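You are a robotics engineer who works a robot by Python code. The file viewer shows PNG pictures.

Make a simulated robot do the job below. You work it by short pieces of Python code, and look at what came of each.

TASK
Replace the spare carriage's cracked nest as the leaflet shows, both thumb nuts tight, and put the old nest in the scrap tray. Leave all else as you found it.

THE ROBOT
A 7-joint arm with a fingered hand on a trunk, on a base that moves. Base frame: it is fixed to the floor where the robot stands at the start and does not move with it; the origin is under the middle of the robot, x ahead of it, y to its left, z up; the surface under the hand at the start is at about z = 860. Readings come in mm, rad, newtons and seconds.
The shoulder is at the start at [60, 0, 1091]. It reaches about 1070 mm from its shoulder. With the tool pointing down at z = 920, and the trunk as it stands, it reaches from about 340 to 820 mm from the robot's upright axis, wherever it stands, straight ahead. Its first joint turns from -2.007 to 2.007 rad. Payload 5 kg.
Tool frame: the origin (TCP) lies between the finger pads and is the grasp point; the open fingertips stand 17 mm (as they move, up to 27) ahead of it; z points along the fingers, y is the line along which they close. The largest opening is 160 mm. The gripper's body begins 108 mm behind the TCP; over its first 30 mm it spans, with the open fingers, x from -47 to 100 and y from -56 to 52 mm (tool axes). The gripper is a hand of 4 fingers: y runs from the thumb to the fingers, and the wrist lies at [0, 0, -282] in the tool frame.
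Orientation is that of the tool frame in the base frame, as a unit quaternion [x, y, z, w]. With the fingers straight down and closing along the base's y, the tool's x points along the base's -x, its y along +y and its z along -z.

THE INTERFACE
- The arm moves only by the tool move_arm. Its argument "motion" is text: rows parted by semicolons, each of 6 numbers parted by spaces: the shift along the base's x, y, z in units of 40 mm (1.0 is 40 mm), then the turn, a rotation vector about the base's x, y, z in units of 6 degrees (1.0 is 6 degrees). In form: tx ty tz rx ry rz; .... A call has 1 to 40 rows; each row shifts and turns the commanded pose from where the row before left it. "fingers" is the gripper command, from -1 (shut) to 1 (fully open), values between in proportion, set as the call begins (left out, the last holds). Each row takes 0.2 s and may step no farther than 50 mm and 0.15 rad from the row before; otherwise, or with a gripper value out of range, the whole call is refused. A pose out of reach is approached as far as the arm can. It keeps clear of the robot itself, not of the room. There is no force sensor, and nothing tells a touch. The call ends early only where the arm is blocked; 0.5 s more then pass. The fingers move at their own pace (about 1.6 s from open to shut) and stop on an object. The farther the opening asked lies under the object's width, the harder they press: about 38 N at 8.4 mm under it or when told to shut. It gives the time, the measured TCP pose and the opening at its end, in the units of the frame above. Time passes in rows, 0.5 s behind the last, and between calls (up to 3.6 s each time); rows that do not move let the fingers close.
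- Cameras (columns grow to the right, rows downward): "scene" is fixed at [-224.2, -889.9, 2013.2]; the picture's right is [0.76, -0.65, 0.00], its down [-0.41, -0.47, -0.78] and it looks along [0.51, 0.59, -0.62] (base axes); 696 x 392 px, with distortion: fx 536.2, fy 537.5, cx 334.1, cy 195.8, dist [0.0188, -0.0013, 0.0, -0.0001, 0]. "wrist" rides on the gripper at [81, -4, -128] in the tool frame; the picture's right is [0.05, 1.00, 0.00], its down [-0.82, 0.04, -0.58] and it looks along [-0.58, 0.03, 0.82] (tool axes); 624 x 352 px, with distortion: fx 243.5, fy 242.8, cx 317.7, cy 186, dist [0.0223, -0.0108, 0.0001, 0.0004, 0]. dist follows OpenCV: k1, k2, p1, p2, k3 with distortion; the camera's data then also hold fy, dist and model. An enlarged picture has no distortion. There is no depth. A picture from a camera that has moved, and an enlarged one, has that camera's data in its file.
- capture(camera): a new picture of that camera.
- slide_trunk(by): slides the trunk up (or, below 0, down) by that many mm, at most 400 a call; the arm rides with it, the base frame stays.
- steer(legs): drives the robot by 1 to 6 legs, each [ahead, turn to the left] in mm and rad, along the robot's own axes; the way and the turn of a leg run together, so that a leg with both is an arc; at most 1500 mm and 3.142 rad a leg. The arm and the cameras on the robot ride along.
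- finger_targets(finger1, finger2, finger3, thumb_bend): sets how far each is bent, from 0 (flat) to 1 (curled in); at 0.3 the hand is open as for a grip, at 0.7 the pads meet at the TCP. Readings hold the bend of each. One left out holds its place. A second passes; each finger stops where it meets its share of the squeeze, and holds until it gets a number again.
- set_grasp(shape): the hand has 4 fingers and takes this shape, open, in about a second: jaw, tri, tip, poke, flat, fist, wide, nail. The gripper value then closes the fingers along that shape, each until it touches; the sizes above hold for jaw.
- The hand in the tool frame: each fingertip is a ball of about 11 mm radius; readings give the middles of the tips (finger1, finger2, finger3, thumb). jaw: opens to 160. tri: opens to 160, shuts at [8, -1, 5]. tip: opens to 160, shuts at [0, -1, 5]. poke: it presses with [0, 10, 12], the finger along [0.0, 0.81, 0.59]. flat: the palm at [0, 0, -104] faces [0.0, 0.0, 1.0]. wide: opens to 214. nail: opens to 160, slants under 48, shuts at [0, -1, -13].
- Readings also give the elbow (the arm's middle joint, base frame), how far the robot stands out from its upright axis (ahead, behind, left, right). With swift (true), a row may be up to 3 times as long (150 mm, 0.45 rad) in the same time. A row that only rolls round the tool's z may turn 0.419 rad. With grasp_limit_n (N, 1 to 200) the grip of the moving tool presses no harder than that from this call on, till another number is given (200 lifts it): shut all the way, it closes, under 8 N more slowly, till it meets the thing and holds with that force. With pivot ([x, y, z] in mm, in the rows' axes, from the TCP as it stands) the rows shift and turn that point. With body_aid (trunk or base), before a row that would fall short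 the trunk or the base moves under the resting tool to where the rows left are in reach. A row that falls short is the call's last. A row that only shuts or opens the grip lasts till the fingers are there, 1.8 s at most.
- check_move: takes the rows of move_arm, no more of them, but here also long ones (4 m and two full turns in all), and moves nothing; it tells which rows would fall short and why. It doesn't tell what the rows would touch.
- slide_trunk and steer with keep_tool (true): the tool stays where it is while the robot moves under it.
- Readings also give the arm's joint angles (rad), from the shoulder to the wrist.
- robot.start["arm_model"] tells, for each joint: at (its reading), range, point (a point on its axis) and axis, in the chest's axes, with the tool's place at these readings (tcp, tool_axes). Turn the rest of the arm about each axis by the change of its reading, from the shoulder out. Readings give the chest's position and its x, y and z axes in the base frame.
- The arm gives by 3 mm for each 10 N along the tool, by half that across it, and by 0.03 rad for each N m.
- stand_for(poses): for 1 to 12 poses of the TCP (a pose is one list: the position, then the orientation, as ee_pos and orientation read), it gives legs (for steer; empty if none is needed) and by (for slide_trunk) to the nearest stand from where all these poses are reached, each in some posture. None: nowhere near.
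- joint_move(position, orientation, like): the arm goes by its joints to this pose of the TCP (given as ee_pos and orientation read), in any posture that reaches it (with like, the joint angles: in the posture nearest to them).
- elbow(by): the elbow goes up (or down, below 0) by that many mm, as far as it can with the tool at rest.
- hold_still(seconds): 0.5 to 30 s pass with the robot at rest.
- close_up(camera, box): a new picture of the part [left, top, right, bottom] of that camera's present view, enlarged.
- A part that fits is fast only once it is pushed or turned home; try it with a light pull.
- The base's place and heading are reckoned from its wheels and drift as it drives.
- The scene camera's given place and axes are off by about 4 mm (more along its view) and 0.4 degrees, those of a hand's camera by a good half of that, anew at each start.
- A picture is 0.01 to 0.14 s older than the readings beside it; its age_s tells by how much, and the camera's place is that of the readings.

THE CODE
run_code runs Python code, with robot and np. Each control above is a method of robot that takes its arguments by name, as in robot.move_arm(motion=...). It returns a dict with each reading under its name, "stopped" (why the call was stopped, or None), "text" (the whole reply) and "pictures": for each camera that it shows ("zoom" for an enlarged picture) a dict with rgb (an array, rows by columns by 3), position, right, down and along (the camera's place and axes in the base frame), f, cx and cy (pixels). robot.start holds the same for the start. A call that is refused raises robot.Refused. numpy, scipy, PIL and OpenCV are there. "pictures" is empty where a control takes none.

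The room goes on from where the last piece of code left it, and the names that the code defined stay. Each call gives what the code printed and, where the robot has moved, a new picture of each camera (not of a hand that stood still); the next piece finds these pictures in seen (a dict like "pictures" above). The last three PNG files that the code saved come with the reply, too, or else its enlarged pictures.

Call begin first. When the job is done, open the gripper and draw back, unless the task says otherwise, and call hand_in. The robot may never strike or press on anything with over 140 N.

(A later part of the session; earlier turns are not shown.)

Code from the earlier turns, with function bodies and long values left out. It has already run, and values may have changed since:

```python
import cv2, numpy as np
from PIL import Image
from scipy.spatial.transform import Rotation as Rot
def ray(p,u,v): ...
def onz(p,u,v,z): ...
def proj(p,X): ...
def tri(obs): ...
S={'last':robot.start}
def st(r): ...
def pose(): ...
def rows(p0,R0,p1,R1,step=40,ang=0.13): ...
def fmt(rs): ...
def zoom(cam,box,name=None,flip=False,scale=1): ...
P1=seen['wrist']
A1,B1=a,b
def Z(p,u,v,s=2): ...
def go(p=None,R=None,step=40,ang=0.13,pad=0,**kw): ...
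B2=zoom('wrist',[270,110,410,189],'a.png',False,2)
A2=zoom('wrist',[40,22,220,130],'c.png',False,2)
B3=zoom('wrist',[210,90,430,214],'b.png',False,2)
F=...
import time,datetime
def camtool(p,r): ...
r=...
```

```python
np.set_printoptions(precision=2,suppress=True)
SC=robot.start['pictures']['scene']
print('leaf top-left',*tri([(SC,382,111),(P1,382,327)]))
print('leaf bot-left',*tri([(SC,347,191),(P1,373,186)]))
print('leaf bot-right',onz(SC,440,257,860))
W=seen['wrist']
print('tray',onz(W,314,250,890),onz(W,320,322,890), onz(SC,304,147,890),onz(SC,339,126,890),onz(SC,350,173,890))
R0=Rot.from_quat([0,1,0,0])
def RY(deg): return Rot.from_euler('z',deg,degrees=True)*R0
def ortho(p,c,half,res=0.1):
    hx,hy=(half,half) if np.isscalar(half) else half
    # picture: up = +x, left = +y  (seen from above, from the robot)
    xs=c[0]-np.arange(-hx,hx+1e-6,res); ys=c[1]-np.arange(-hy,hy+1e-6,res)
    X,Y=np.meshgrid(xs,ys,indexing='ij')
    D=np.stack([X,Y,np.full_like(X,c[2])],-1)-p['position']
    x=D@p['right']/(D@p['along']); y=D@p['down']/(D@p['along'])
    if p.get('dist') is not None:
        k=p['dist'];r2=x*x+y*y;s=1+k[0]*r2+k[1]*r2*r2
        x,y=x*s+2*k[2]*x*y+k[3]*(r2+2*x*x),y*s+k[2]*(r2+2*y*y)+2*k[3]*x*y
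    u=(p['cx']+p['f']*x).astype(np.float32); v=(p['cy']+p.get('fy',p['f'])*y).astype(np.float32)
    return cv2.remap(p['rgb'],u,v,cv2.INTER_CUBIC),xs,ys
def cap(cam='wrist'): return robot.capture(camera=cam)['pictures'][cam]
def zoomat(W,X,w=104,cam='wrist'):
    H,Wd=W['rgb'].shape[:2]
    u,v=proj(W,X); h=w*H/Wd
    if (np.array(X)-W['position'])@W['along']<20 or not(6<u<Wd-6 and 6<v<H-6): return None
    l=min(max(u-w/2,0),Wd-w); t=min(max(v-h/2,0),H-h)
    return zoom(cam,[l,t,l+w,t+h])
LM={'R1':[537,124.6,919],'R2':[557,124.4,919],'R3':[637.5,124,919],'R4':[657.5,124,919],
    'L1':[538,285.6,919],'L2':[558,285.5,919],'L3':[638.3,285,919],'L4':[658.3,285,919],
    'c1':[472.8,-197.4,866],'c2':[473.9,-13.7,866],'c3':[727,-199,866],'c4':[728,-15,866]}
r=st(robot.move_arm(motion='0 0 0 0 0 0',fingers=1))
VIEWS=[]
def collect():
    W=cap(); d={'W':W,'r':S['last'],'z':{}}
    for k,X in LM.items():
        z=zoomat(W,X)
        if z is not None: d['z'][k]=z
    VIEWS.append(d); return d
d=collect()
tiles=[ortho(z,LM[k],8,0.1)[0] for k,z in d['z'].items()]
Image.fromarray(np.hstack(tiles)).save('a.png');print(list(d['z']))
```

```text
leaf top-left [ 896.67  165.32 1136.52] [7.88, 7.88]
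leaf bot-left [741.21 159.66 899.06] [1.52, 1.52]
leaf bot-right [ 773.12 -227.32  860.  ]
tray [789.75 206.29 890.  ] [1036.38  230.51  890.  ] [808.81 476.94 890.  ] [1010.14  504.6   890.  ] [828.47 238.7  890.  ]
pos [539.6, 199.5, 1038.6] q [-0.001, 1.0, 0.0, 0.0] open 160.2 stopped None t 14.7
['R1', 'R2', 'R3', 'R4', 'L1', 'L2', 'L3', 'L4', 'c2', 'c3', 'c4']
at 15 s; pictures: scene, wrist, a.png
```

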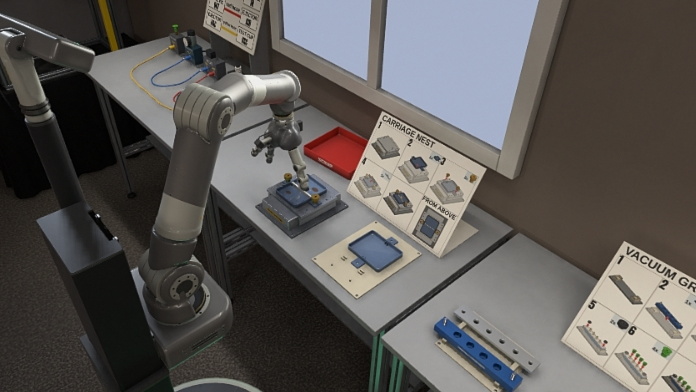

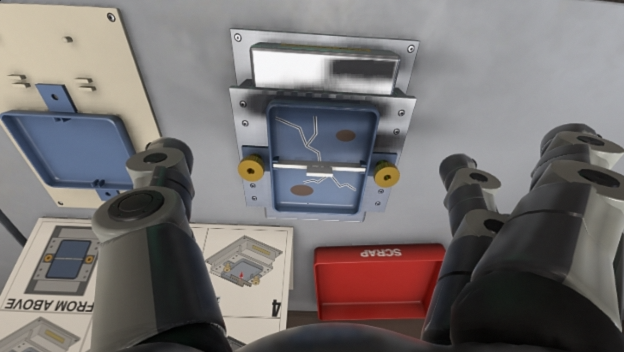

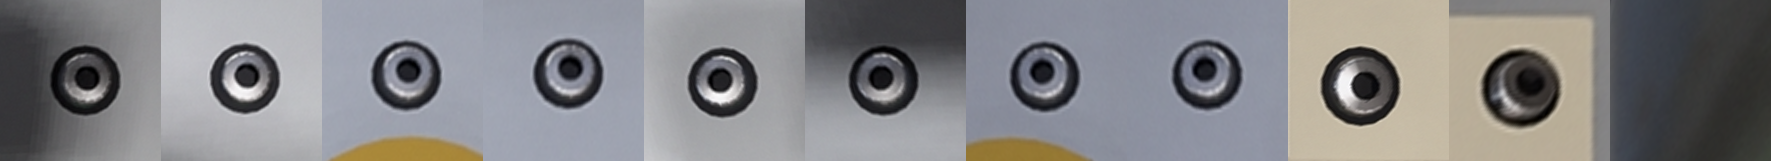

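```python
for p,y in [([570,150,1040],50),([580,200,1020],0),([598,230,1030],-45),([598,240,1020],-90),([620,220,1030],-135),([640,205,1030],-180),([620,170,1040],-225),([620,100,1060],-170),([600,40,1040],-90),([600,-70,1000],-90),([600,-100,1000],-150),([540,-100,980],-90),([520,-100,990],0),([560,-100,1000],-30),([560,40,1080],0)]:
    r=go(p,RY(y),pad=2)
    if r['stopped']: break
    d=collect(); print(y,r['joint angles'],list(d['z']))
```

```text
pos [570.7, 151.9, 1038.9] q [-0.424, 0.906, 0.001, 0.0] open 159.5 stopped None t 16.7
50 [0.22, 0.372, 0.634, 1.677, -0.625, 1.381, -2.365] ['R1', 'R2', 'R3', 'R4', 'L1', 'L2', 'L3', 'L4', 'c4']
pos [579.7, 200.2, 1019.8] q [0.002, 1.0, 0.0, 0.002] open 159.5 stopped None t 18.5
0 [0.003, 0.429, 0.483, 1.621, -0.595, 1.349, -1.417] ['R1', 'R2', 'R3', 'R4', 'L1', 'L2', 'L3', 'L4', 'c3', 'c4']
pos [599.4, 231.5, 1029.6] q [0.384, 0.923, 0.003, 0.0] open 159.5 stopped None t 20.4
-45 [-0.155, 0.475, 0.34, 1.497, -0.565, 1.414, -0.665] ['R1', 'R2', 'R3', 'R4', 'L1', 'L2', 'L3', 'L4', 'c1', 'c2', 'c3', 'c4']
pos [599.1, 239.7, 1019.7] q [0.709, 0.705, -0.001, -0.001] open 159.5 stopped None t 22.3
-90 [-0.278, 0.482, 0.197, 1.492, -0.494, 1.393, 0.098] ['R1', 'R2', 'R3', 'R4', 'L1', 'L2', 'L3', 'L4', 'c1', 'c2', 'c3', 'c4']
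pos [620.4, 220.4, 1028.9] q [0.925, 0.381, -0.001, -0.002] open 159.5 stopped None t 24.2
-135 [-0.347, 0.501, 0.037, 1.426, -0.429, 1.443, 0.759] ['R1', 'R2', 'R3', 'R4', 'L1', 'L2', 'L3', 'L4', 'c1', 'c2', 'c3', 'c4']
pos [640.4, 206.5, 1029.4] q [1.0, 0.002, 0.0, -0.001] open 159.5 stopped None t 26.1
-180 [-0.422, 0.539, -0.124, 1.372, -0.353, 1.466, 1.438] ['R1', 'R2', 'R3', 'R4', 'L1', 'L2', 'L3', 'L4', 'c1', 'c2', 'c4']
pos [619.7, 170.5, 1038.7] q [0.924, -0.383, -0.001, 0.001] open 159.5 stopped None t 28.4
-225 [-0.511, 0.466, -0.298, 1.478, -0.276, 1.449, 2.135] ['R1', 'R2', 'R3', 'R4', 'L1', 'L2', 'L3', 'L4', 'c2']
pos [619.7, 100.1, 1059.0] q [0.996, 0.086, 0.002, -0.002] open 159.5 stopped None t 30.4
-170 [-0.293, 0.394, -0.155, 1.518, -0.356, 1.459, 1.107] ['R1', 'R2', 'R3', 'R4', 'L1', 'L2', 'L3', 'L4', 'c1', 'c2', 'c3', 'c4']
pos [600.6, 38.7, 1038.5] q [0.706, 0.708, 0.0, 0.001] open 159.5 stopped None t 33.2
-90 [-0.04, 0.337, 0.042, 1.649, -0.401, 1.363, -0.302] ['R3', 'R4', 'c1', 'c2', 'c3', 'c4']
pos [600.6, -69.9, 998.8] q [0.707, 0.707, 0.0, 0.001] open 159.5 stopped None t 34.3
-90 [0.152, 0.382, 0.028, 1.691, -0.358, 1.255, -0.468] ['c1', 'c2', 'c3', 'c4']
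pos [600.5, -99.7, 999.8] q [0.966, 0.257, 0.0, -0.001] open 159.5 stopped None t 36.5
-150 [0.047, 0.401, -0.175, 1.67, -0.274, 1.271, 0.452] ['R1', 'R2', 'L1', 'L2', 'c1', 'c2', 'c3']
pos [539.8, -101.4, 979.5] q [0.706, 0.708, 0.0, 0.001] open 159.5 stopped None t 39.0
-90 [0.197, 0.278, -0.012, 1.899, -0.305, 1.131, -0.517] ['R1', 'R2', 'R3', 'c1', 'c3', 'c4']
pos [521.1, -100.0, 990.1] q [0.002, 1.0, 0.003, -0.001] open 159.5 stopped None t 42.1
0 [0.391, 0.227, 0.195, 1.944, -0.358, 1.143, -2.053] ['R1', 'R2', 'R3', 'R4', 'c1', 'c2', 'c3', 'c4']
pos [559.9, -100.8, 1000.1] q [0.259, 0.966, -0.002, -0.001] open 159.5 stopped None t 43.7
-30 [0.302, 0.302, 0.126, 1.808, -0.38, 1.216, -1.541] ['R3', 'R4', 'L2', 'c1', 'c3', 'c4']
pos [561.4, 39.4, 1080.7] q [0.002, 1.0, 0.001, -0.002] open 159.5 stopped None t 45.4
0 [0.166, 0.22, 0.283, 1.71, -0.48, 1.45, -1.85] ['R1', 'R2', 'R3', 'R4', 'L1', 'L2', 'L3', 'L4', 'c3', 'c4']
at 45 s; pictures: scene, wrist, 213_zoom.png, 214_zoom.png, 215_zoom.png
```

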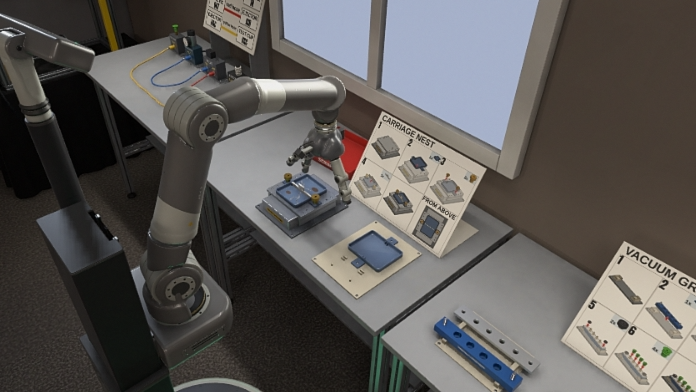

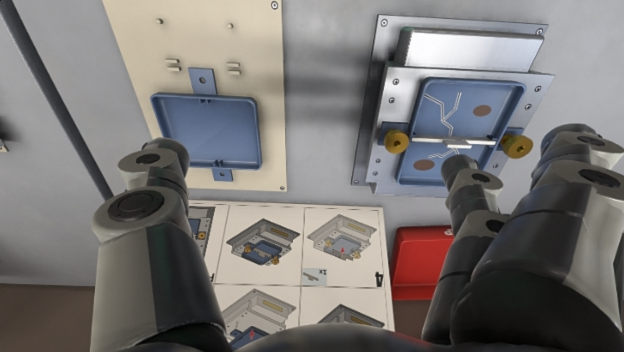

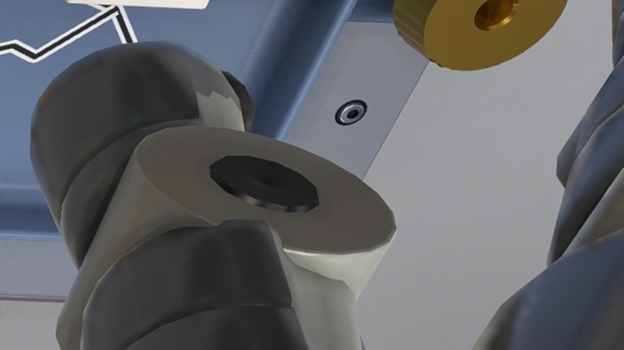

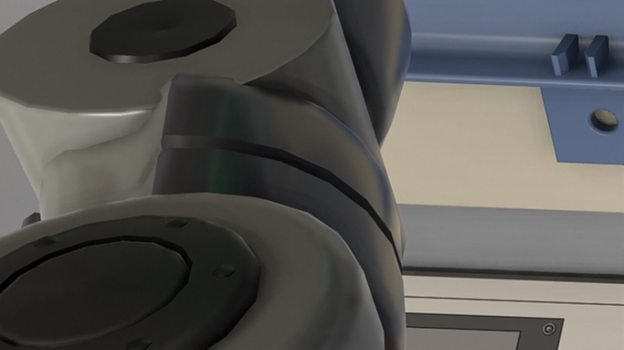

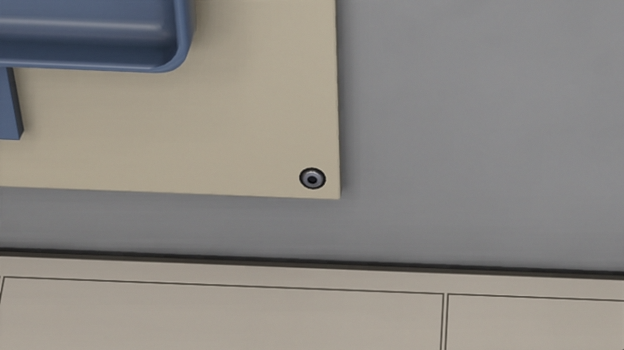

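```python
from scipy import ndimage as ndi
from scipy.optimize import least_squares, minimize
def ringfit(p,c,rad,half=9,res=0.1,sign=1,chan=None):
    im,xs,ys=ortho(p,c,half,res)
    g=np.log(im.astype(np.float32).mean(-1)+10) if chan is None else chan(im.astype(np.float32))
    g=ndi.gaussian_filter(g,1.5).astype(np.float32)
    gy,gx=np.gradient(g)
    th=np.linspace(0,2*np.pi,72,endpoint=False)
    n=g.shape[0];m=int(rad/res)+4
    I,J=np.meshgrid(np.arange(m,n-m),np.arange(m,n-m),indexing='ij')
    sc=np.zeros(I.shape)
    for t in th:
        di,dj=int(round(rad/res*np.sin(t))),int(round(rad/res*np.cos(t)))
        sc+=np.clip(sign*(gy[I+di,J+dj]*np.sin(t)+gx[I+di,J+dj]*np.cos(t)),-0.06,0.06)
    k=np.unravel_index(sc.argmax(),sc.shape); i0,j0=I[k],J[k]
    # refine by edge points
    rr=np.arange(rad/res-5,rad/res+5.01,0.25)
    pts=[]
    for t in th:
        pr=ndi.map_coordinates(g,[i0+rr*np.sin(t),j0+rr*np.cos(t)],order=1); dg=sign*np.gradient(pr)
        a=dg.argmax()
        if 0<a<len(rr)-1 and dg[a]>0.004: pts.append([i0+rr[a]*np.sin(t),j0+rr[a]*np.cos(t)])
    pts=np.array(pts)
    if len(pts)<20: return None,0,im,0
    s=least_squares(lambda q:np.hypot(pts[:,0]-q[0],pts[:,1]-q[1])-q[2],[i0,j0,rad/res],loss='soft_l1',f_scale=0.5)
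    X=np.array([xs[0]-s.x[0]*res,ys[0]-s.x[1]*res,c[2]])
    im=im.copy();cv2.circle(im,(int(s.x[1]*16),int(s.x[0]*16)),int(s.x[2]*16),(255,0,0),1,cv2.LINE_AA,4)
    return X,sc.max()/72/0.06,im,s.x[2]*res
OBS=[];sheet=np.zeros((len(VIEWS)*90,12*90,3),np.uint8)
for i,d in enumerate(VIEWS):
    line=[]
    for j,k in enumerate(LM):
        if k not in d['z']: continue
        X,s,im,rad=ringfit(d['z'][k],LM[k],3.45 if k[0]!='c' else 3.9)
        ok=s>0.72
        if ok: OBS.append((i,k,proj(d['z'][k],X))); line.append('%s(%.1f,%.1f)'%(k,*(X-LM[k])[:2]))
        t=cv2.resize(im,(90,90),interpolation=cv2.INTER_AREA); cv2.putText(t,'%.2f'%s,(0,12),0,0.4,(0,255,0) if ok else (255,0,0))
        sheet[i*90:i*90+90,j*90:j*90+90]=t
    print(i,' '.join(line))
Image.fromarray(sheet).save('a.png')
```

```text
0 R1(-0.0,-0.5) R2(0.2,-0.4) R3(0.5,-0.4) R4(0.7,-0.5) L1(-0.2,0.2) L2(-0.0,0.2) L3(0.4,0.2) L4(0.6,0.0) c2(-0.6,0.8) c3(-0.8,0.8)
1 R1(2.0,-2.3) R2(2.2,-2.2) R3(2.6,-2.2) R4(2.8,-2.4) L1(1.8,-2.2) L2(2.0,-2.2) L3(2.4,-2.1) L4(2.6,-2.1) c4(2.4,-2.3)
2 R1(0.3,-0.7) R2(0.5,-0.6) R3(0.9,-0.6) R4(1.1,-0.7) L1(-0.0,-0.0) L2(0.2,-0.0) L3(0.8,0.2) L4(1.0,0.1) c3(0.2,1.6)
3 R1(0.6,-0.6) R2(1.0,-0.4) R3(1.6,-0.3) R4(1.8,-0.5) L1(0.5,0.8) L2(0.8,0.7) L3(1.4,0.8) L4(1.7,0.8) c1(1.0,0.5) c2(0.9,1.6) c4(1.0,2.1)
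4 R1(1.8,1.4) R2(2.0,1.6) R3(2.4,1.7) R4(2.6,1.6) L1(1.5,2.2) L2(1.7,2.2) L3(2.4,2.3) L4(2.6,2.2) c2(3.1,5.2)
5 R1(4.8,2.5) R2(4.9,2.6) R3(5.1,2.5) R4(5.3,2.3) L1(4.8,2.8) L2(4.9,2.8) L3(5.4,2.7) L4(5.6,2.5)
6 R1(5.4,-0.0) R2(5.5,0.0) L1(4.8,0.6) L2(5.0,0.6) L3(5.5,0.8)
7 R1(3.6,-3.0) R2(3.7,-2.9) R3(3.8,-2.9) R4(4.0,-3.0) L1(3.3,-2.5) L2(3.4,-2.5) L3(3.8,-2.3) L4(4.1,-2.4)
8 R1(5.3,1.4) R2(5.5,1.5) L1(5.1,2.2) L2(5.3,2.2)
9 R4(3.7,3.3) c1(4.5,4.4) c2(4.2,4.1) c3(3.6,4.9) c4(3.5,4.3)
10 c1(4.5,4.5) c2(4.3,4.3) c3(3.5,5.1) c4(3.4,4.4)
11 R1(3.4,5.3)
12 c1(4.7,3.6) c4(4.3,3.6)
13 c1(0.6,-0.3) c2(0.1,-0.8) c3(-1.1,0.5) c4(-2.0,-0.7)
14 R3(1.7,4.8) R4(1.8,4.7) c1(1.7,3.3) c3(0.4,4.1) c4(0.2,3.3)
15 R1(1.4,-0.2) R2(1.5,-0.2) R3(1.6,-0.4) R4(1.9,-0.4) L1(1.4,-0.1) L2(1.5,-0.2) L3(1.7,-0.4) c4(0.6,-0.7)
at 45 s; pictures: a.png
```

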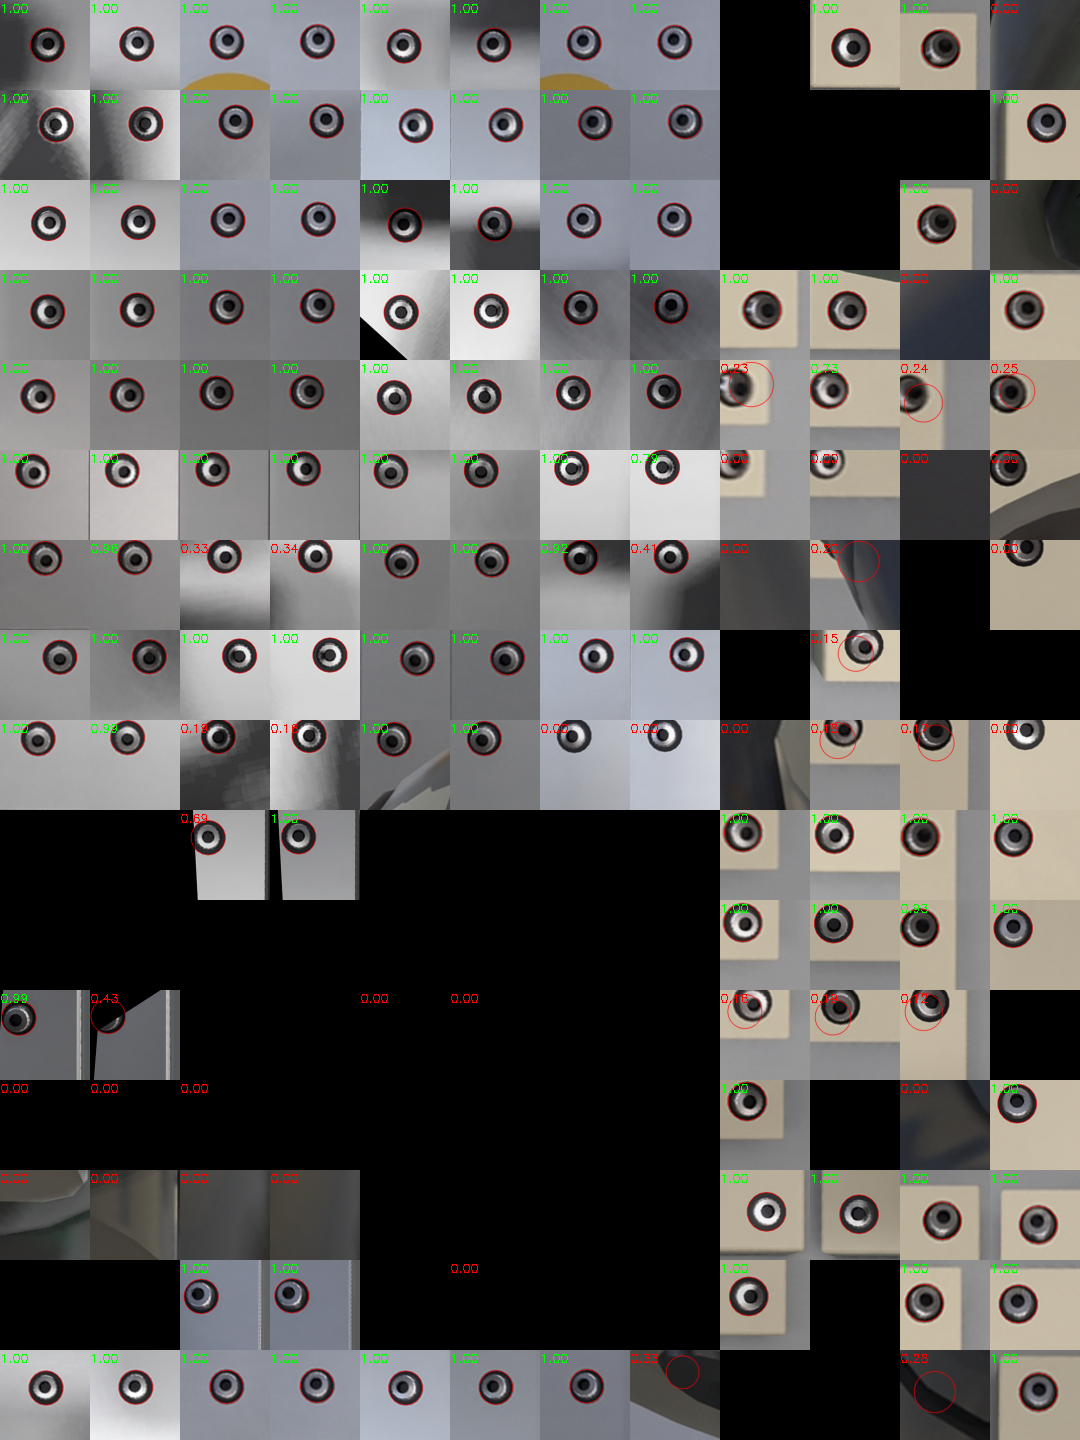

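```python
OBS=[]
for i,d in enumerate(VIEWS):
    for j,k in enumerate(LM):
        if k not in d['z']: continue
        X,s,im,rad=ringfit(d['z'][k],np.array(LM[k])+[2.8,1,0],3.45 if k[0]!='c' else 3.9,half=11)
        if s>0.93: OBS.append((i,k,proj(d['z'][k],X)))
print(len(OBS))
def Cm(p):
    M=np.c_[p['right'],p['down'],p['along']]; U,_,Vt=np.linalg.svd(M); return U@Vt
def corr(p,c,e=None):
    M=Cm(p); pos=np.array(p['position'],float)+M@c[:3]; M2=M@Rot.from_rotvec(c[3:6]).as_matrix()
    if e is not None:
        pos=pos+e[:3]; M2=Rot.from_rotvec(e[3:]).as_matrix()@M2
    q=dict(p); q.update(position=pos,right=M2[:,0],down=M2[:,1],along=M2[:,2]); return q
keys=list(LM);nv=len(VIEWS)
def unpack(x): return x[:6]*[1,1,1,1e-3,1e-3,1e-3],x[6:6+36].reshape(12,3),x[42:].reshape(nv,6)*[1,1,1,1e-3,1e-3,1e-3]
def res(x):
    c,L,E=unpack(x); out=[]
    for i,k,uv in OBS:
        out+=list((proj(corr(VIEWS[i]['z'][k],c,E[i]),L[keys.index(k)])-uv)/(0.8 if k[0]!='c' else 1.2))
    out+=list((E/[.4,.4,.4,.0012,.0012,.0012]).ravel())+list(c/[2.5,2.5,2.5,.005,.005,.005])
    return np.array(out)
x0=np.r_[np.zeros(6),np.array([LM[k] for k in keys],float).ravel(),np.zeros(nv*6)]
s=least_squares(res,x0,loss='soft_l1',f_scale=2)
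CAL,L,E=unpack(s.x)
sd=np.sqrt(np.diag(np.linalg.inv(s.jac.T@s.jac)))
print('cal',s.x[:6],'sd',sd[:6]); print('rms',np.sqrt(np.mean(s.fun[:2*len(OBS)]**2)))
for k,l,e in zip(keys,L,sd[6:42].reshape(12,3)): print(k,l,e)
print(E*[1,1,1,1e3,1e3,1e3])
```

```text
123
cal [-0.49  2.47  1.7  -1.49  2.6  -0.68] sd [0.19 1.62 2.27 0.57 0.75 0.88]
rms 0.22072190687235793
R1 [540.34 124.62 921.5 ] [0.17 0.17 2.8 ]
R2 [560.35 124.56 921.49] [0.17 0.16 2.8 ]
R3 [640.43 124.31 921.49] [0.17 0.17 2.8 ]
R4 [660.43 124.24 921.52] [0.18 0.18 2.8 ]
L1 [540.82 284.74 921.49] [0.26 0.26 2.8 ]
L2 [560.82 284.68 921.49] [0.26 0.26 2.8 ]
L3 [640.9  284.44 921.5 ] [0.26 0.26 2.8 ]
L4 [660.93 284.38 921.53] [0.27 0.26 2.8 ]
c1 [ 477.48 -197.2   865.56] [0.35 0.42 2.83]
c2 [477.98 -13.23 865.4 ] [0.23 0.24 2.81]
c3 [ 731.67 -198.15  865.44] [0.41 0.45 2.83]
c4 [732.08 -14.   865.59] [0.26 0.25 2.81]
[[ 0.45 -0.51 -0.16 -0.08 -0.72  0.45]
 [-0.33 -0.21  0.18  0.71  0.84  0.33]
 [ 0.03  0.13  0.07 -1.    0.15 -0.73]
 [-0.09  0.42 -0.46  1.3   0.15  0.14]
 [ 0.49  0.14 -0.13 -0.49 -0.37 -0.18]
 [-0.6  -0.61  0.37 -0.16  0.46  1.82]
 [-0.28 -0.26 -0.11 -0.42  0.43 -0.76]
 [ 0.98  0.92  0.24  0.34 -0.75 -0.1 ]
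 [-0.07 -0.09 -0.1   0.26 -0.19  1.33]
 [-0.1   0.18  0.07  0.33  0.47 -0.23]
 [-0.02 -0.11  0.21 -0.04  0.02 -0.12]
 [ 0.48 -0.12 -0.54 -0.4  -1.19 -0.93]
 [-0.26  0.17 -0.29  0.45  0.96  0.2 ]
 [ 0.16  0.32  0.39  0.91 -1.3  -0.77]
 [-0.02 -0.7   0.18 -1.46  0.05 -1.53]
 [-0.5   0.37 -0.    0.54  0.68  1.62]]
at 45 s; pictures: none, as the robot has not moved
```

```python
for k,l in zip(keys,L): LM[k]=list(l)
def RT(yaw,ax,deg): return Rot.from_euler(ax,deg,degrees=True)*RY(yaw)
n0=len(VIEWS)
for p,R in [([570,200,1050],RY(0)),([600,205,1040],RT(0,'y',28)),([600,205,1060],RT(0,'y',35)),([540,205,1040],RT(0,'y',-20)),([580,170,1050],RT(0,'x',25)),([580,240,1060],RT(0,'x',-25)),([600,200,1050],RT(-90,'x',25)),([600,270,1050],RT(-90,'x',-20)),([600,220,1040],RY(-90))]:
    r=go(p,R,pad=2)
    if r['stopped']: break
    d=collect()
for i in range(n0,len(VIEWS)):
    d=VIEWS[i]
    for k in d['z']:
        z=corr(d['z'][k],CAL)
        X,s_,im,rad=ringfit(z,np.array(LM[k]),3.45 if k[0]!='c' else 3.9,half=9)
        if s_>0.93: OBS.append((i,k,proj(z,X)))
nv=len(VIEWS)
x0=np.r_[s.x,np.zeros((nv-n0)*6)]
s=least_squares(res,x0,loss='soft_l1',f_scale=2)
CAL,L,E=unpack(s.x)
sd=np.sqrt(np.diag(np.linalg.inv(s.jac.T@s.jac)))
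print('cal',s.x[:6],'sd',sd[:6]); print('rms',np.sqrt(np.mean(s.fun[:2*len(OBS)]**2)))
for k,l,e in zip(keys,L,sd[6:42].reshape(12,3)): print(k,l,e)
print((E*[1,1,1,1e3,1e3,1e3])[n0:])
Image.fromarray(VIEWS[-1]['W']['rgb']).save('a.png')
```

```text
pos [572.0, 201.0, 1050.4] q [0.002, 1.0, 0.0, -0.002] open 159.5 stopped None t 47.1
pos [601.3, 204.9, 1040.8] q [0.001, 0.97, 0.002, -0.242] open 159.5 stopped None t 48.6
pos [600.5, 204.6, 1061.3] q [0.002, 0.953, -0.001, -0.301] open 159.5 stopped None t 49.8
pos [541.2, 204.5, 1040.7] q [-0.001, 0.985, -0.001, 0.173] open 159.5 stopped None t 52.4
pos [581.3, 171.0, 1049.8] q [-0.001, 0.977, 0.215, -0.001] open 159.5 stopped None t 54.0
pos [580.6, 239.5, 1059.8] q [0.001, 0.976, -0.218, 0.0] open 159.5 stopped None t 56.2
pos [600.8, 199.0, 1049.3] q [0.691, 0.69, 0.152, -0.152] open 159.5 stopped None t 59.4
pos [601.5, 268.7, 1051.0] q [0.697, 0.696, -0.123, 0.121] open 159.5 stopped None t 61.4
pos [599.9, 218.5, 1040.6] q [0.709, 0.705, 0.002, 0.0] open 159.5 stopped None t 62.6
cal [-0.55  2.4   1.83 -1.38  2.86 -1.2 ] sd [0.15 0.26 0.41 0.45 0.54 0.68]
rms 0.21587738997087172
R1 [540.29 124.56 921.48] [0.14 0.14 0.43]
R2 [560.29 124.51 921.46] [0.13 0.13 0.43]
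R3 [640.31 124.28 921.45] [0.14 0.14 0.43]
R4 [660.3  124.22 921.48] [0.15 0.14 0.43]
L1 [540.72 284.59 921.43] [0.18 0.2  0.43]
L2 [560.72 284.53 921.42] [0.18 0.19 0.43]
L3 [640.74 284.33 921.44] [0.19 0.2  0.43]
L4 [660.75 284.28 921.44] [0.2  0.2  0.43]
c1 [ 477.54 -197.13  865.62] [0.3  0.4  0.57]
c2 [477.97 -13.27 865.42] [0.21 0.21 0.48]
c3 [ 731.54 -197.99  865.5 ] [0.34 0.42 0.56]
c4 [731.96 -13.93 865.58] [0.23 0.23 0.49]
[[-0.37 -0.21 -0.79 -0.39  1.09 -0.04]
 [ 0.29  0.51 -0.4   0.74 -1.11  0.52]
 [-0.19  0.1   1.32  0.43  0.19 -0.45]
 [-0.11 -0.99 -0.68 -1.15  0.36 -1.58]
 [ 0.22  0.09  0.46  0.07 -0.8   1.41]
 [ 1.1   0.01 -0.07  0.72 -0.66  1.28]
 [-0.22 -0.06  0.29 -0.01  0.39 -0.09]
 [-0.32  0.17 -0.02  0.58  0.58  0.24]
 [ 0.35  0.33  0.41  1.17 -0.25  0.99]]
at 63 s; pictures: scene, wrist, a.png
```

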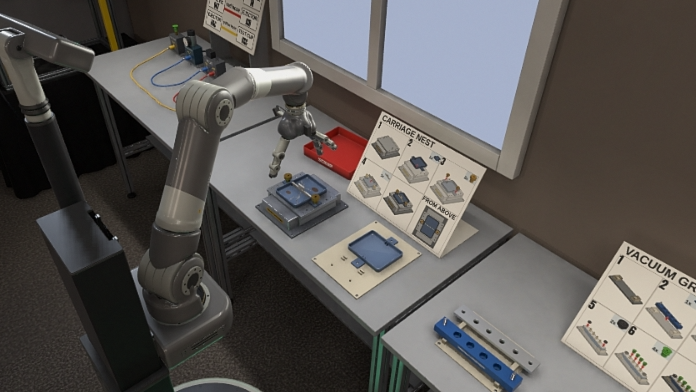

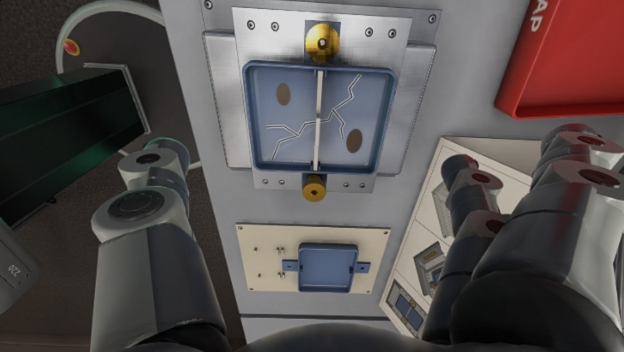

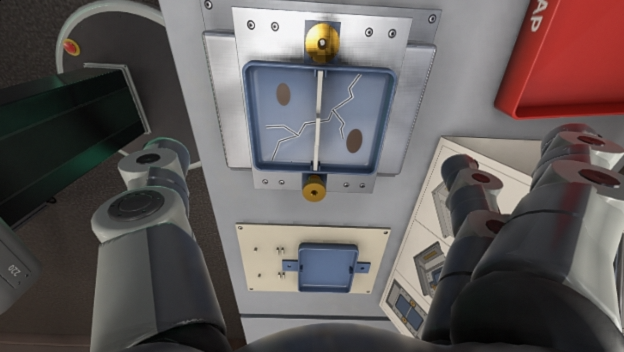

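```python
for k,l in zip(keys,L): LM[k]=np.array(l)
ct=[camtool(d['W'],d['r']) for d in VIEWS]
CT=np.mean([c[0] for c in ct],0); CR=Rot.from_matrix([c[1].T for c in ct]).mean().as_matrix()
print(CT,np.std([c[0] for c in ct],0))
CTt=CT+CR@CAL[:3]; CRt=CR@Rot.from_rotvec(CAL[3:]).as_matrix()   # true camera in tool
class View:
    def __init__(s,use=None,quiet=False):
        s.W0=cap(); s.e=np.zeros(6); W=corr(s.W0,CAL); obs=[]
        for k,X in LM.items():
            if use and k not in use: continue
            if np.linalg.norm(X-W['position'])>380: continue
            z=zoomat(W,X)
            if z is None: continue
            zc=corr(z,CAL); Xf,sc,im,rad=ringfit(zc,X,3.45 if k[0]!='c' else 3.9,half=7)
            if sc>0.93: obs.append((k,z,proj(zc,Xf)))
        def f(e):
            e=e*[1,1,1,1e-3,1e-3,1e-3]
            return np.r_[np.ravel([(proj(corr(z,CAL,e),LM[k])-uv)/0.5 for k,z,uv in obs]),e/[.45,.45,.45,.0009,.0009,.0009]]
        if obs: s.e=least_squares(f,np.zeros(6),loss='soft_l1',f_scale=2).x*[1,1,1,1e-3,1e-3,1e-3]
        s.W=corr(s.W0,CAL,s.e); s.R=Cm(s.W)@CRt.T; s.p=s.W['position']-s.R@CTt
        if not quiet: print('view: marks',[o[0] for o in obs],'tcp',s.p,'tilt(mrad)',s.R[:2,2]*1e3,'yaw %.2f'%np.degrees(np.arctan2(-s.R[0,1],s.R[1,1])))
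    def at(s,X,w=104):
        z=zoomat(s.W,X,w); return None if z is None else corr(z,CAL,s.e)
    def box(s,b): return corr(zoom('wrist',b),CAL,s.e)
    def tool(s,X): return s.R.T@(np.array(X)-s.p)
    def base(s,X): return s.R@np.array(X,float)+s.p
def grid(p,c,half,res=0.1,stepmm=5):
    im,xs,ys=ortho(p,c,half,res); im=im.copy(); ov=im.copy()
    for x in np.arange(np.ceil(xs[-1]/stepmm)*stepmm,xs[0],stepmm):
        i=int(round((xs[0]-x)/res)); cv2.line(ov,(0,i),(im.shape[1],i),(255,0,0),1)
    for y in np.arange(np.ceil(ys[-1]/stepmm)*stepmm,ys[0],stepmm):
        j=int(round((ys[0]-y)/res)); cv2.line(ov,(j,0),(j,im.shape[0]),(255,0,0),1)
    im=cv2.addWeighted(im,0.7,ov,0.3,0)
    for x in np.arange(np.ceil(xs[-1]/stepmm)*stepmm,xs[0],stepmm):
        cv2.putText(im,'%g'%x,(0,int((xs[0]-x)/res)-2),0,0.4,(0,255,0))
    for y in np.arange(np.ceil(ys[-1]/stepmm)*stepmm,ys[0],stepmm):
        cv2.putText(im,'%g'%y,(int((ys[0]-y)/res)+2,12),0,0.4,(0,255,0))
    return im
def save(name,*ims,s=1,vert=False):
    ims=[i['rgb'] if isinstance(i,dict) else i for i in ims]
    if vert:
        w=max(i.shape[1] for i in ims); im=np.vstack([np.pad(i,((0,4),(0,w-i.shape[1]),(0,0))) for i in ims])
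    else:
        h=max(i.shape[0] for i in ims); im=np.hstack([np.pad(i,((0,h-i.shape[0]),(0,4),(0,0))) for i in ims])
    im=Image.fromarray(im)
    if s!=1: im=im.resize((int(im.width*s),int(im.height*s)),Image.LANCZOS)
    im.save(name)
V=View()
zL=V.at([600.7,277,951]); zR=V.at([600.3,132,951]); zD=V.at([600.5,204.4,951])
save('a.png',grid(zL,[600.7,277,951],22),grid(zD,[600.5,204.4,951],22),grid(zR,[600.3,132,951],22))
save('b.png',zL,zR)
def FZ(t): return (corr(t[0],CAL),t[1],t[2])
for k,v in F.items(): print(k,*tri([FZ(t) for t in v]))
```

```text
[  81.03   -4.41 -127.94] [1.02 0.97 0.6 ]
view: marks ['R1', 'R2', 'R3', 'R4', 'L1', 'L2', 'L3', 'L4'] tcp [ 599.95  217.96 1040.63] tilt(mrad) [3.83 0.96] yaw -90.23
nutR [600.37 132.85 950.23] [0.65, 0.63, 0.11]
nutL [600.95 277.51 950.2 ] [0.46, 0.68, 0.28]
tabR [600.96 191.31 950.61] [0.65, 0.5, 0.25]
tabL [600.27 219.   951.61] [0.5, 0.66, 0.23]
divR [600.73 154.48 936.28] [0.53, 0.51, 0.05]
divL [599.63 255.36 938.88] [0.57, 0.67, 0.32]
crack [580.64 189.97 925.24] [0.35, 0.58, 0.27]
sR2 [560.18 124.98 920.86] [0.33, 0.57, 0.24]
sR3 [640.33 124.72 921.01] [0.33, 0.38, 0.11]
sL1 [540.76 285.73 920.52] [0.46, 0.79, 0.37]
sL3 [640.75 285.05 920.91] [0.36, 0.52, 0.2]
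earR [586.58 118.83 923.02] [0.49, 0.64, 0.16]
c1 [ 477.14 -196.89  866.15] [0.17, 0.17]
c2 [477.76 -13.17 865.56] [0.28, 0.28]
peg1 [ 498.87 -144.08  873.27] [0.12, 0.12]
peg2 [499.32 -64.76 871.89] [0.27, 0.27]
h1 [ 560.15 -109.47  870.64] [0.27, 0.27]
s1 [ 539.61 -149.52  872.19] [0.06, 0.06]
s2 [ 549.01 -150.35  870.89] [0.04, 0.04]
s3 [539.65 -74.17 872.44] [0.08, 0.08]
s4 [548.79 -74.55 871.75] [0.17, 0.17]
at 63 s; pictures: a.png, b.png
```

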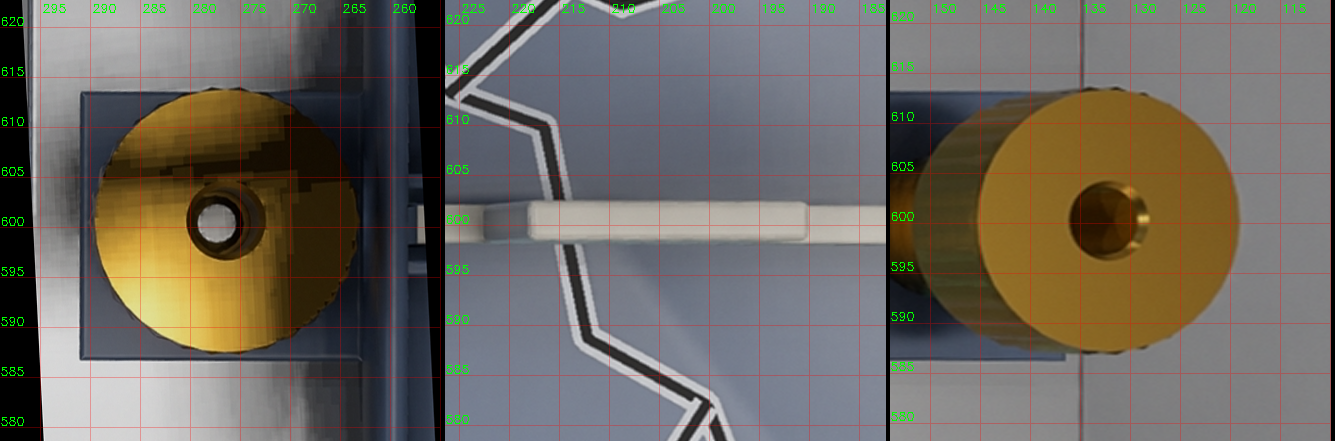

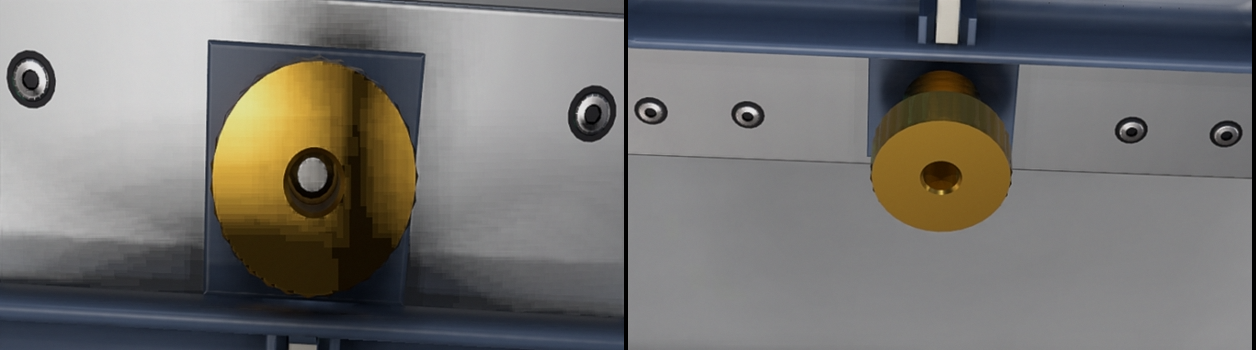

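```python
go([560,40,1040],RY(-90))
go([535,-105,960],RY(-90),pad=2)
Va=View()
za=[Va.at([544,-143,872],80),Va.at([544,-68,872],80),Va.at([499,-144,872],80),Va.at([499,-65,872],80)]
go([520,-105,960],RY(0),pad=2)
Vb=View()
zb=[Vb.at([544,-143,872],80),Vb.at([544,-68,872],80),Vb.at([499,-144,872],80),Vb.at([499,-65,872],80)]
cs=[[544,-143,873],[544,-68,873],[499,-144,873],[499,-65,873]]
save('a.png',*[grid(z,c,16) for z,c in zip(za,cs) if z is not None])
save('b.png',*[grid(z,c,16) for z,c in zip(zb,cs) if z is not None])
```

```text
pos [559.8, 39.3, 1040.8] q [0.709, 0.705, 0.003, 0.0] open 159.5 stopped None t 64.0
pos [533.9, -107.9, 959.2] q [0.709, 0.705, 0.002, 0.0] open 159.5 stopped None t 65.6
view: marks ['c1'] tcp [ 535.53 -106.96  959.94] tilt(mrad) [4.68 1.37] yaw -90.23
pos [518.8, -105.0, 959.0] q [0.0, 1.0, 0.0, -0.002] open 159.5 stopped None t 68.6
view: marks ['c1', 'c2', 'c3', 'c4'] tcp [ 519.87 -106.21  959.47] tilt(mrad) [-3.63 -0.27] yaw 0.03
at 69 s; pictures: scene, wrist, a.png, b.png
```

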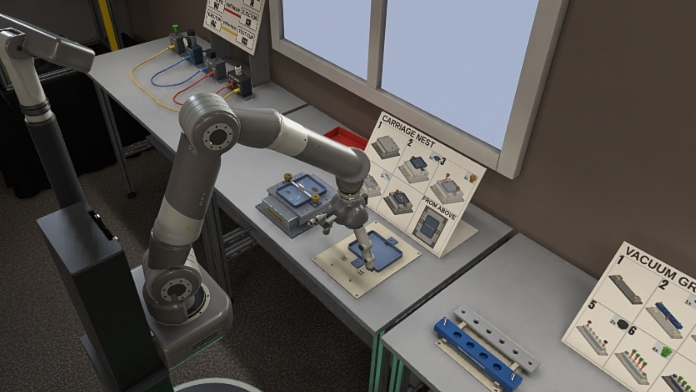

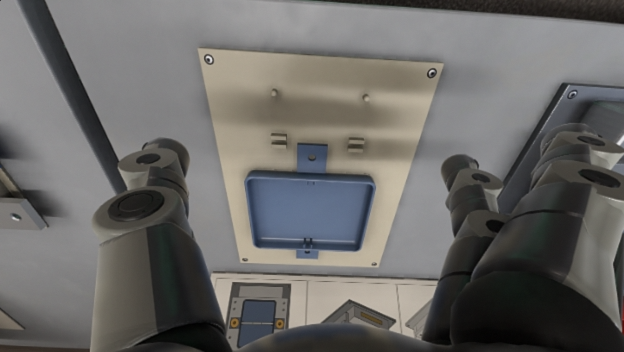

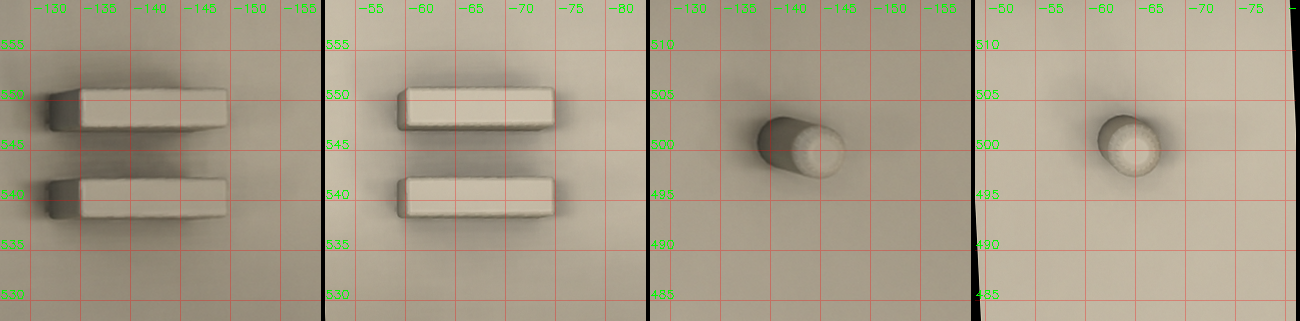

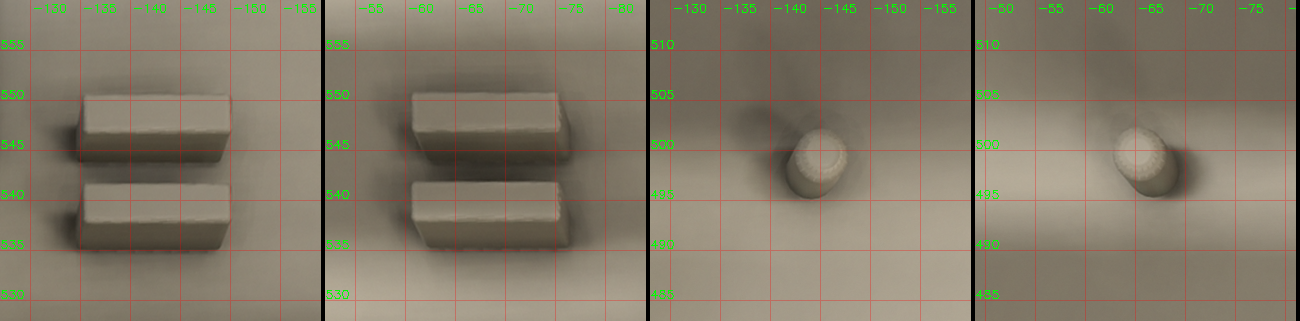

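```python
go([560,0,1030],RY(-45))
go([600.5,204.4,1010],RY(-90.15),fingers=-0.6)
go([600.5,204.4,975],pad=2)
V=View()
print(S['last']['fingertips'])
save('a.png',V.box([220,60,420,230]),s=2)
```

```text
pos [559.9, -1.4, 1030.4] q [0.386, 0.922, -0.001, -0.001] open 159.5 stopped None t 70.5
pos [598.7, 202.5, 1009.1] q [0.71, 0.704, 0.001, -0.001] open 58.8 stopped None t 72.3
pos [599.2, 202.9, 974.5] q [0.709, 0.705, 0.003, -0.001] open 30.4 stopped None t 73.5
view: marks ['R2', 'R3', 'R4', 'L3', 'L4'] tcp [600.01 202.14 974.54] tilt(mrad) [1.55 6.46] yaw -90.27
[[29.3, 123.4, -14.5], [-0.9, 25.0, 6.3], [-29.9, 124.0, -14.2], [0.0, -27.8, 4.6]]
at 73 s; pictures: scene, wrist, a.png
```

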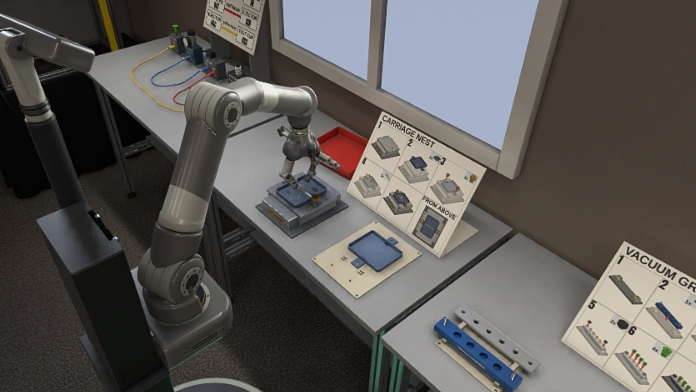

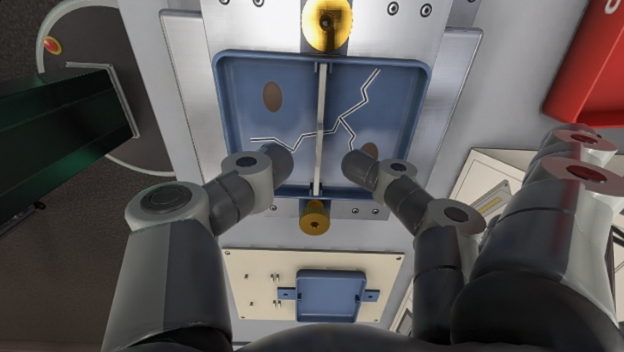

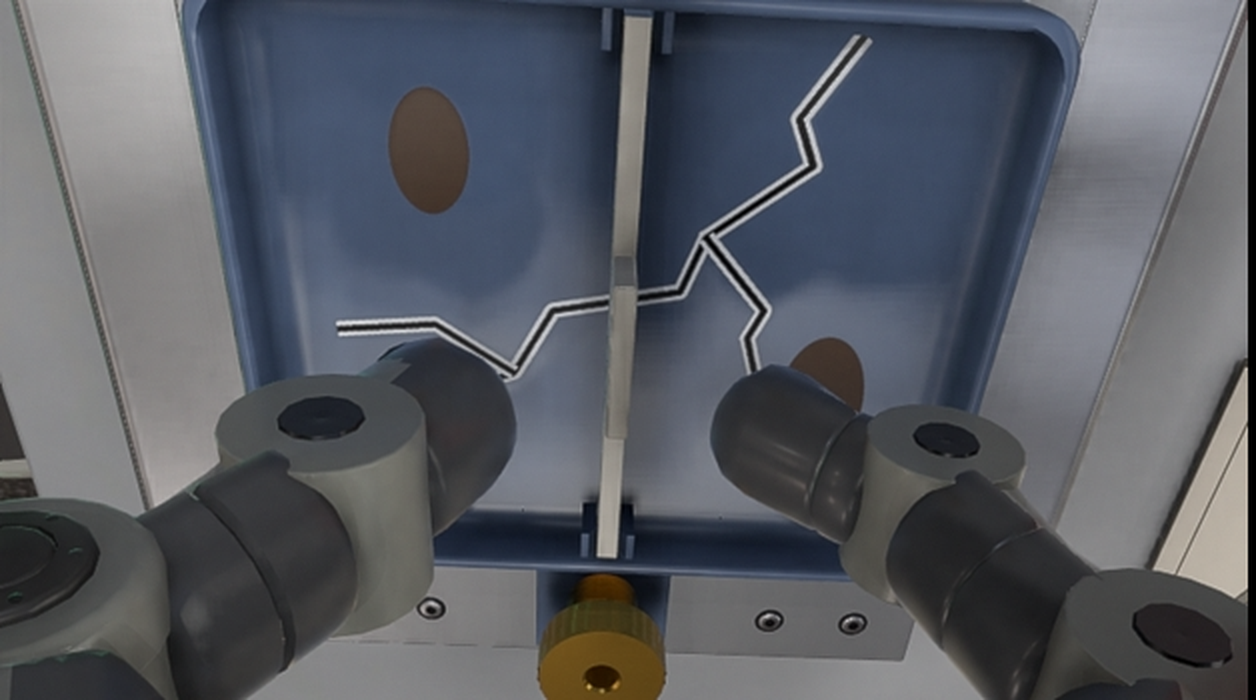

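```python
def sync(V): S['cmd']=(V.p.copy(),Rot.from_matrix(V.R))
sync(V)
go([600.5,204.4,960],RY(-90.15),pad=1)
V=View(); sync(V)
go([600.5,204.4,949],RY(-90.15),step=8,pad=1)
V=View()
r=st(robot.move_arm(motion='0 0 0 0 0 0',fingers=-1,grasp_limit_n=20))
r=st(robot.hold_still(seconds=0.7)); print(r['fingertips'])
V=View()
save('a.png',V.box([220,40,420,230]),s=2)
```

```text
pos [599.3, 204.9, 961.6] q [0.708, 0.706, -0.002, -0.001] open 31.1 stopped None t 74.1
view: marks ['R2', 'R3', 'R4', 'L3', 'L4'] tcp [600.84 204.24 960.41] tilt(mrad) [-3.32  0.08] yaw -90.23
pos [599.4, 205.2, 947.5] q [0.708, 0.706, -0.002, 0.004] open 31.1 stopped None t 74.9
view: marks ['R1', 'R2', 'R3', 'R4', 'L3', 'L4'] tcp [600.76 204.8  948.71] tilt(mrad) [ 0.85 -6.63] yaw -90.27
pos [599.6, 205.3, 947.7] q [0.708, 0.706, -0.002, 0.004] open 0.1 stopped None t 76.8
pos [599.5, 205.3, 947.7] q [0.708, 0.706, -0.001, 0.004] open 0.1 stopped None t 77.5
[[30.1, 99.5, 3.0], [-0.1, 10.4, 6.0], [-30.5, 98.3, 3.5], [-0.6, -10.9, 4.3]]
view: marks ['R2', 'R3', 'R4', 'L3', 'L4'] tcp [600.93 204.9  948.95] tilt(mrad) [ 2.2  -6.15] yaw -90.25
at 77 s; pictures: scene, wrist, a.png
```

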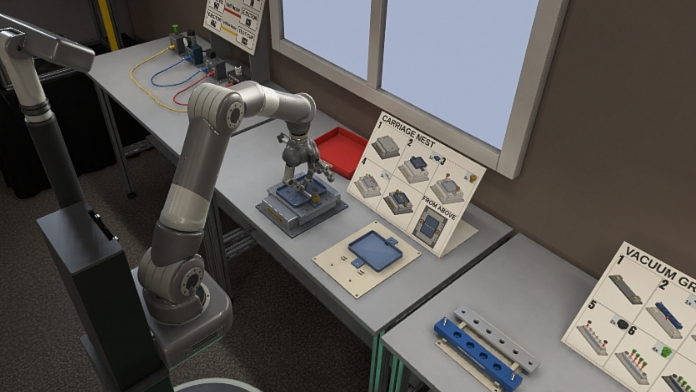

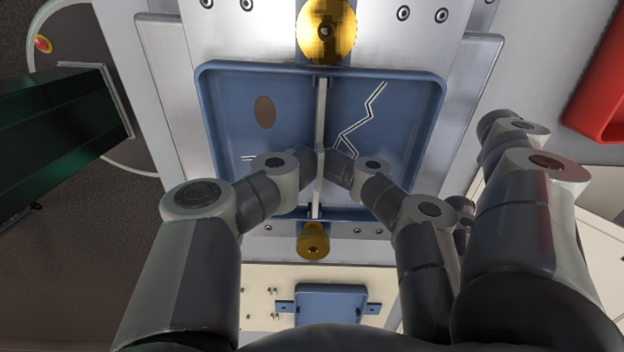

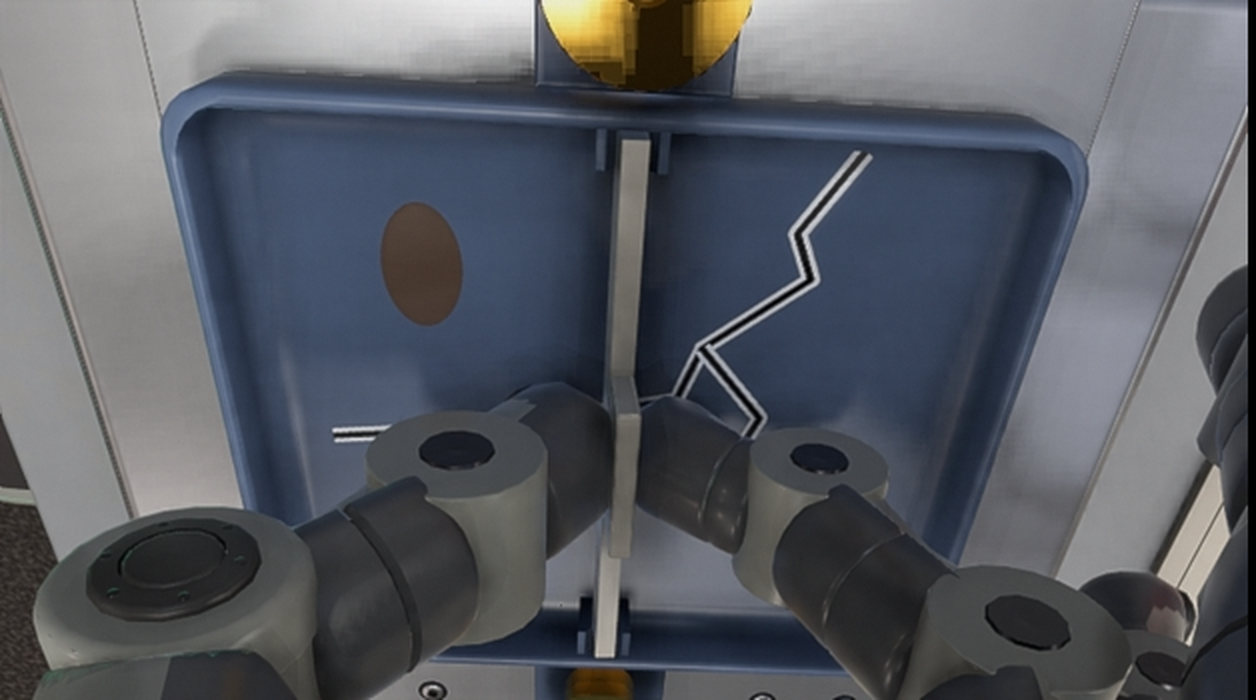

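```python
p,R=S['cmd']
go(p+[0,0,20],step=5)
go(p+[0,0,50],step=10,pad=1)
V=View(); print(S['last']['fingertips'])
zd=V.box([250,50,390,230])
save('a.png',V.box([270,60,370,150]),V.box([270,150,370,240]),s=1.5)
save('b.png',zoom('scene',[265,150,345,215]),s=2)
```

```text
pos [599.5, 205.1, 970.0] q [0.708, 0.706, -0.001, 0.004] open 0.1 stopped None t 78.7
pos [600.0, 205.0, 999.2] q [0.708, 0.706, -0.001, 0.004] open 0.1 stopped None t 79.8
view: marks ['L2', 'L3', 'L4'] tcp [600.78 205.63 998.9 ] tilt(mrad) [ 4.24 -5.  ] yaw -90.27
[[30.1, 99.5, 3.0], [-0.1, 10.4, 6.0], [-30.5, 98.3, 3.5], [-0.6, -10.9, 4.3]]
at 80 s; pictures: scene, wrist, a.png, b.png
```

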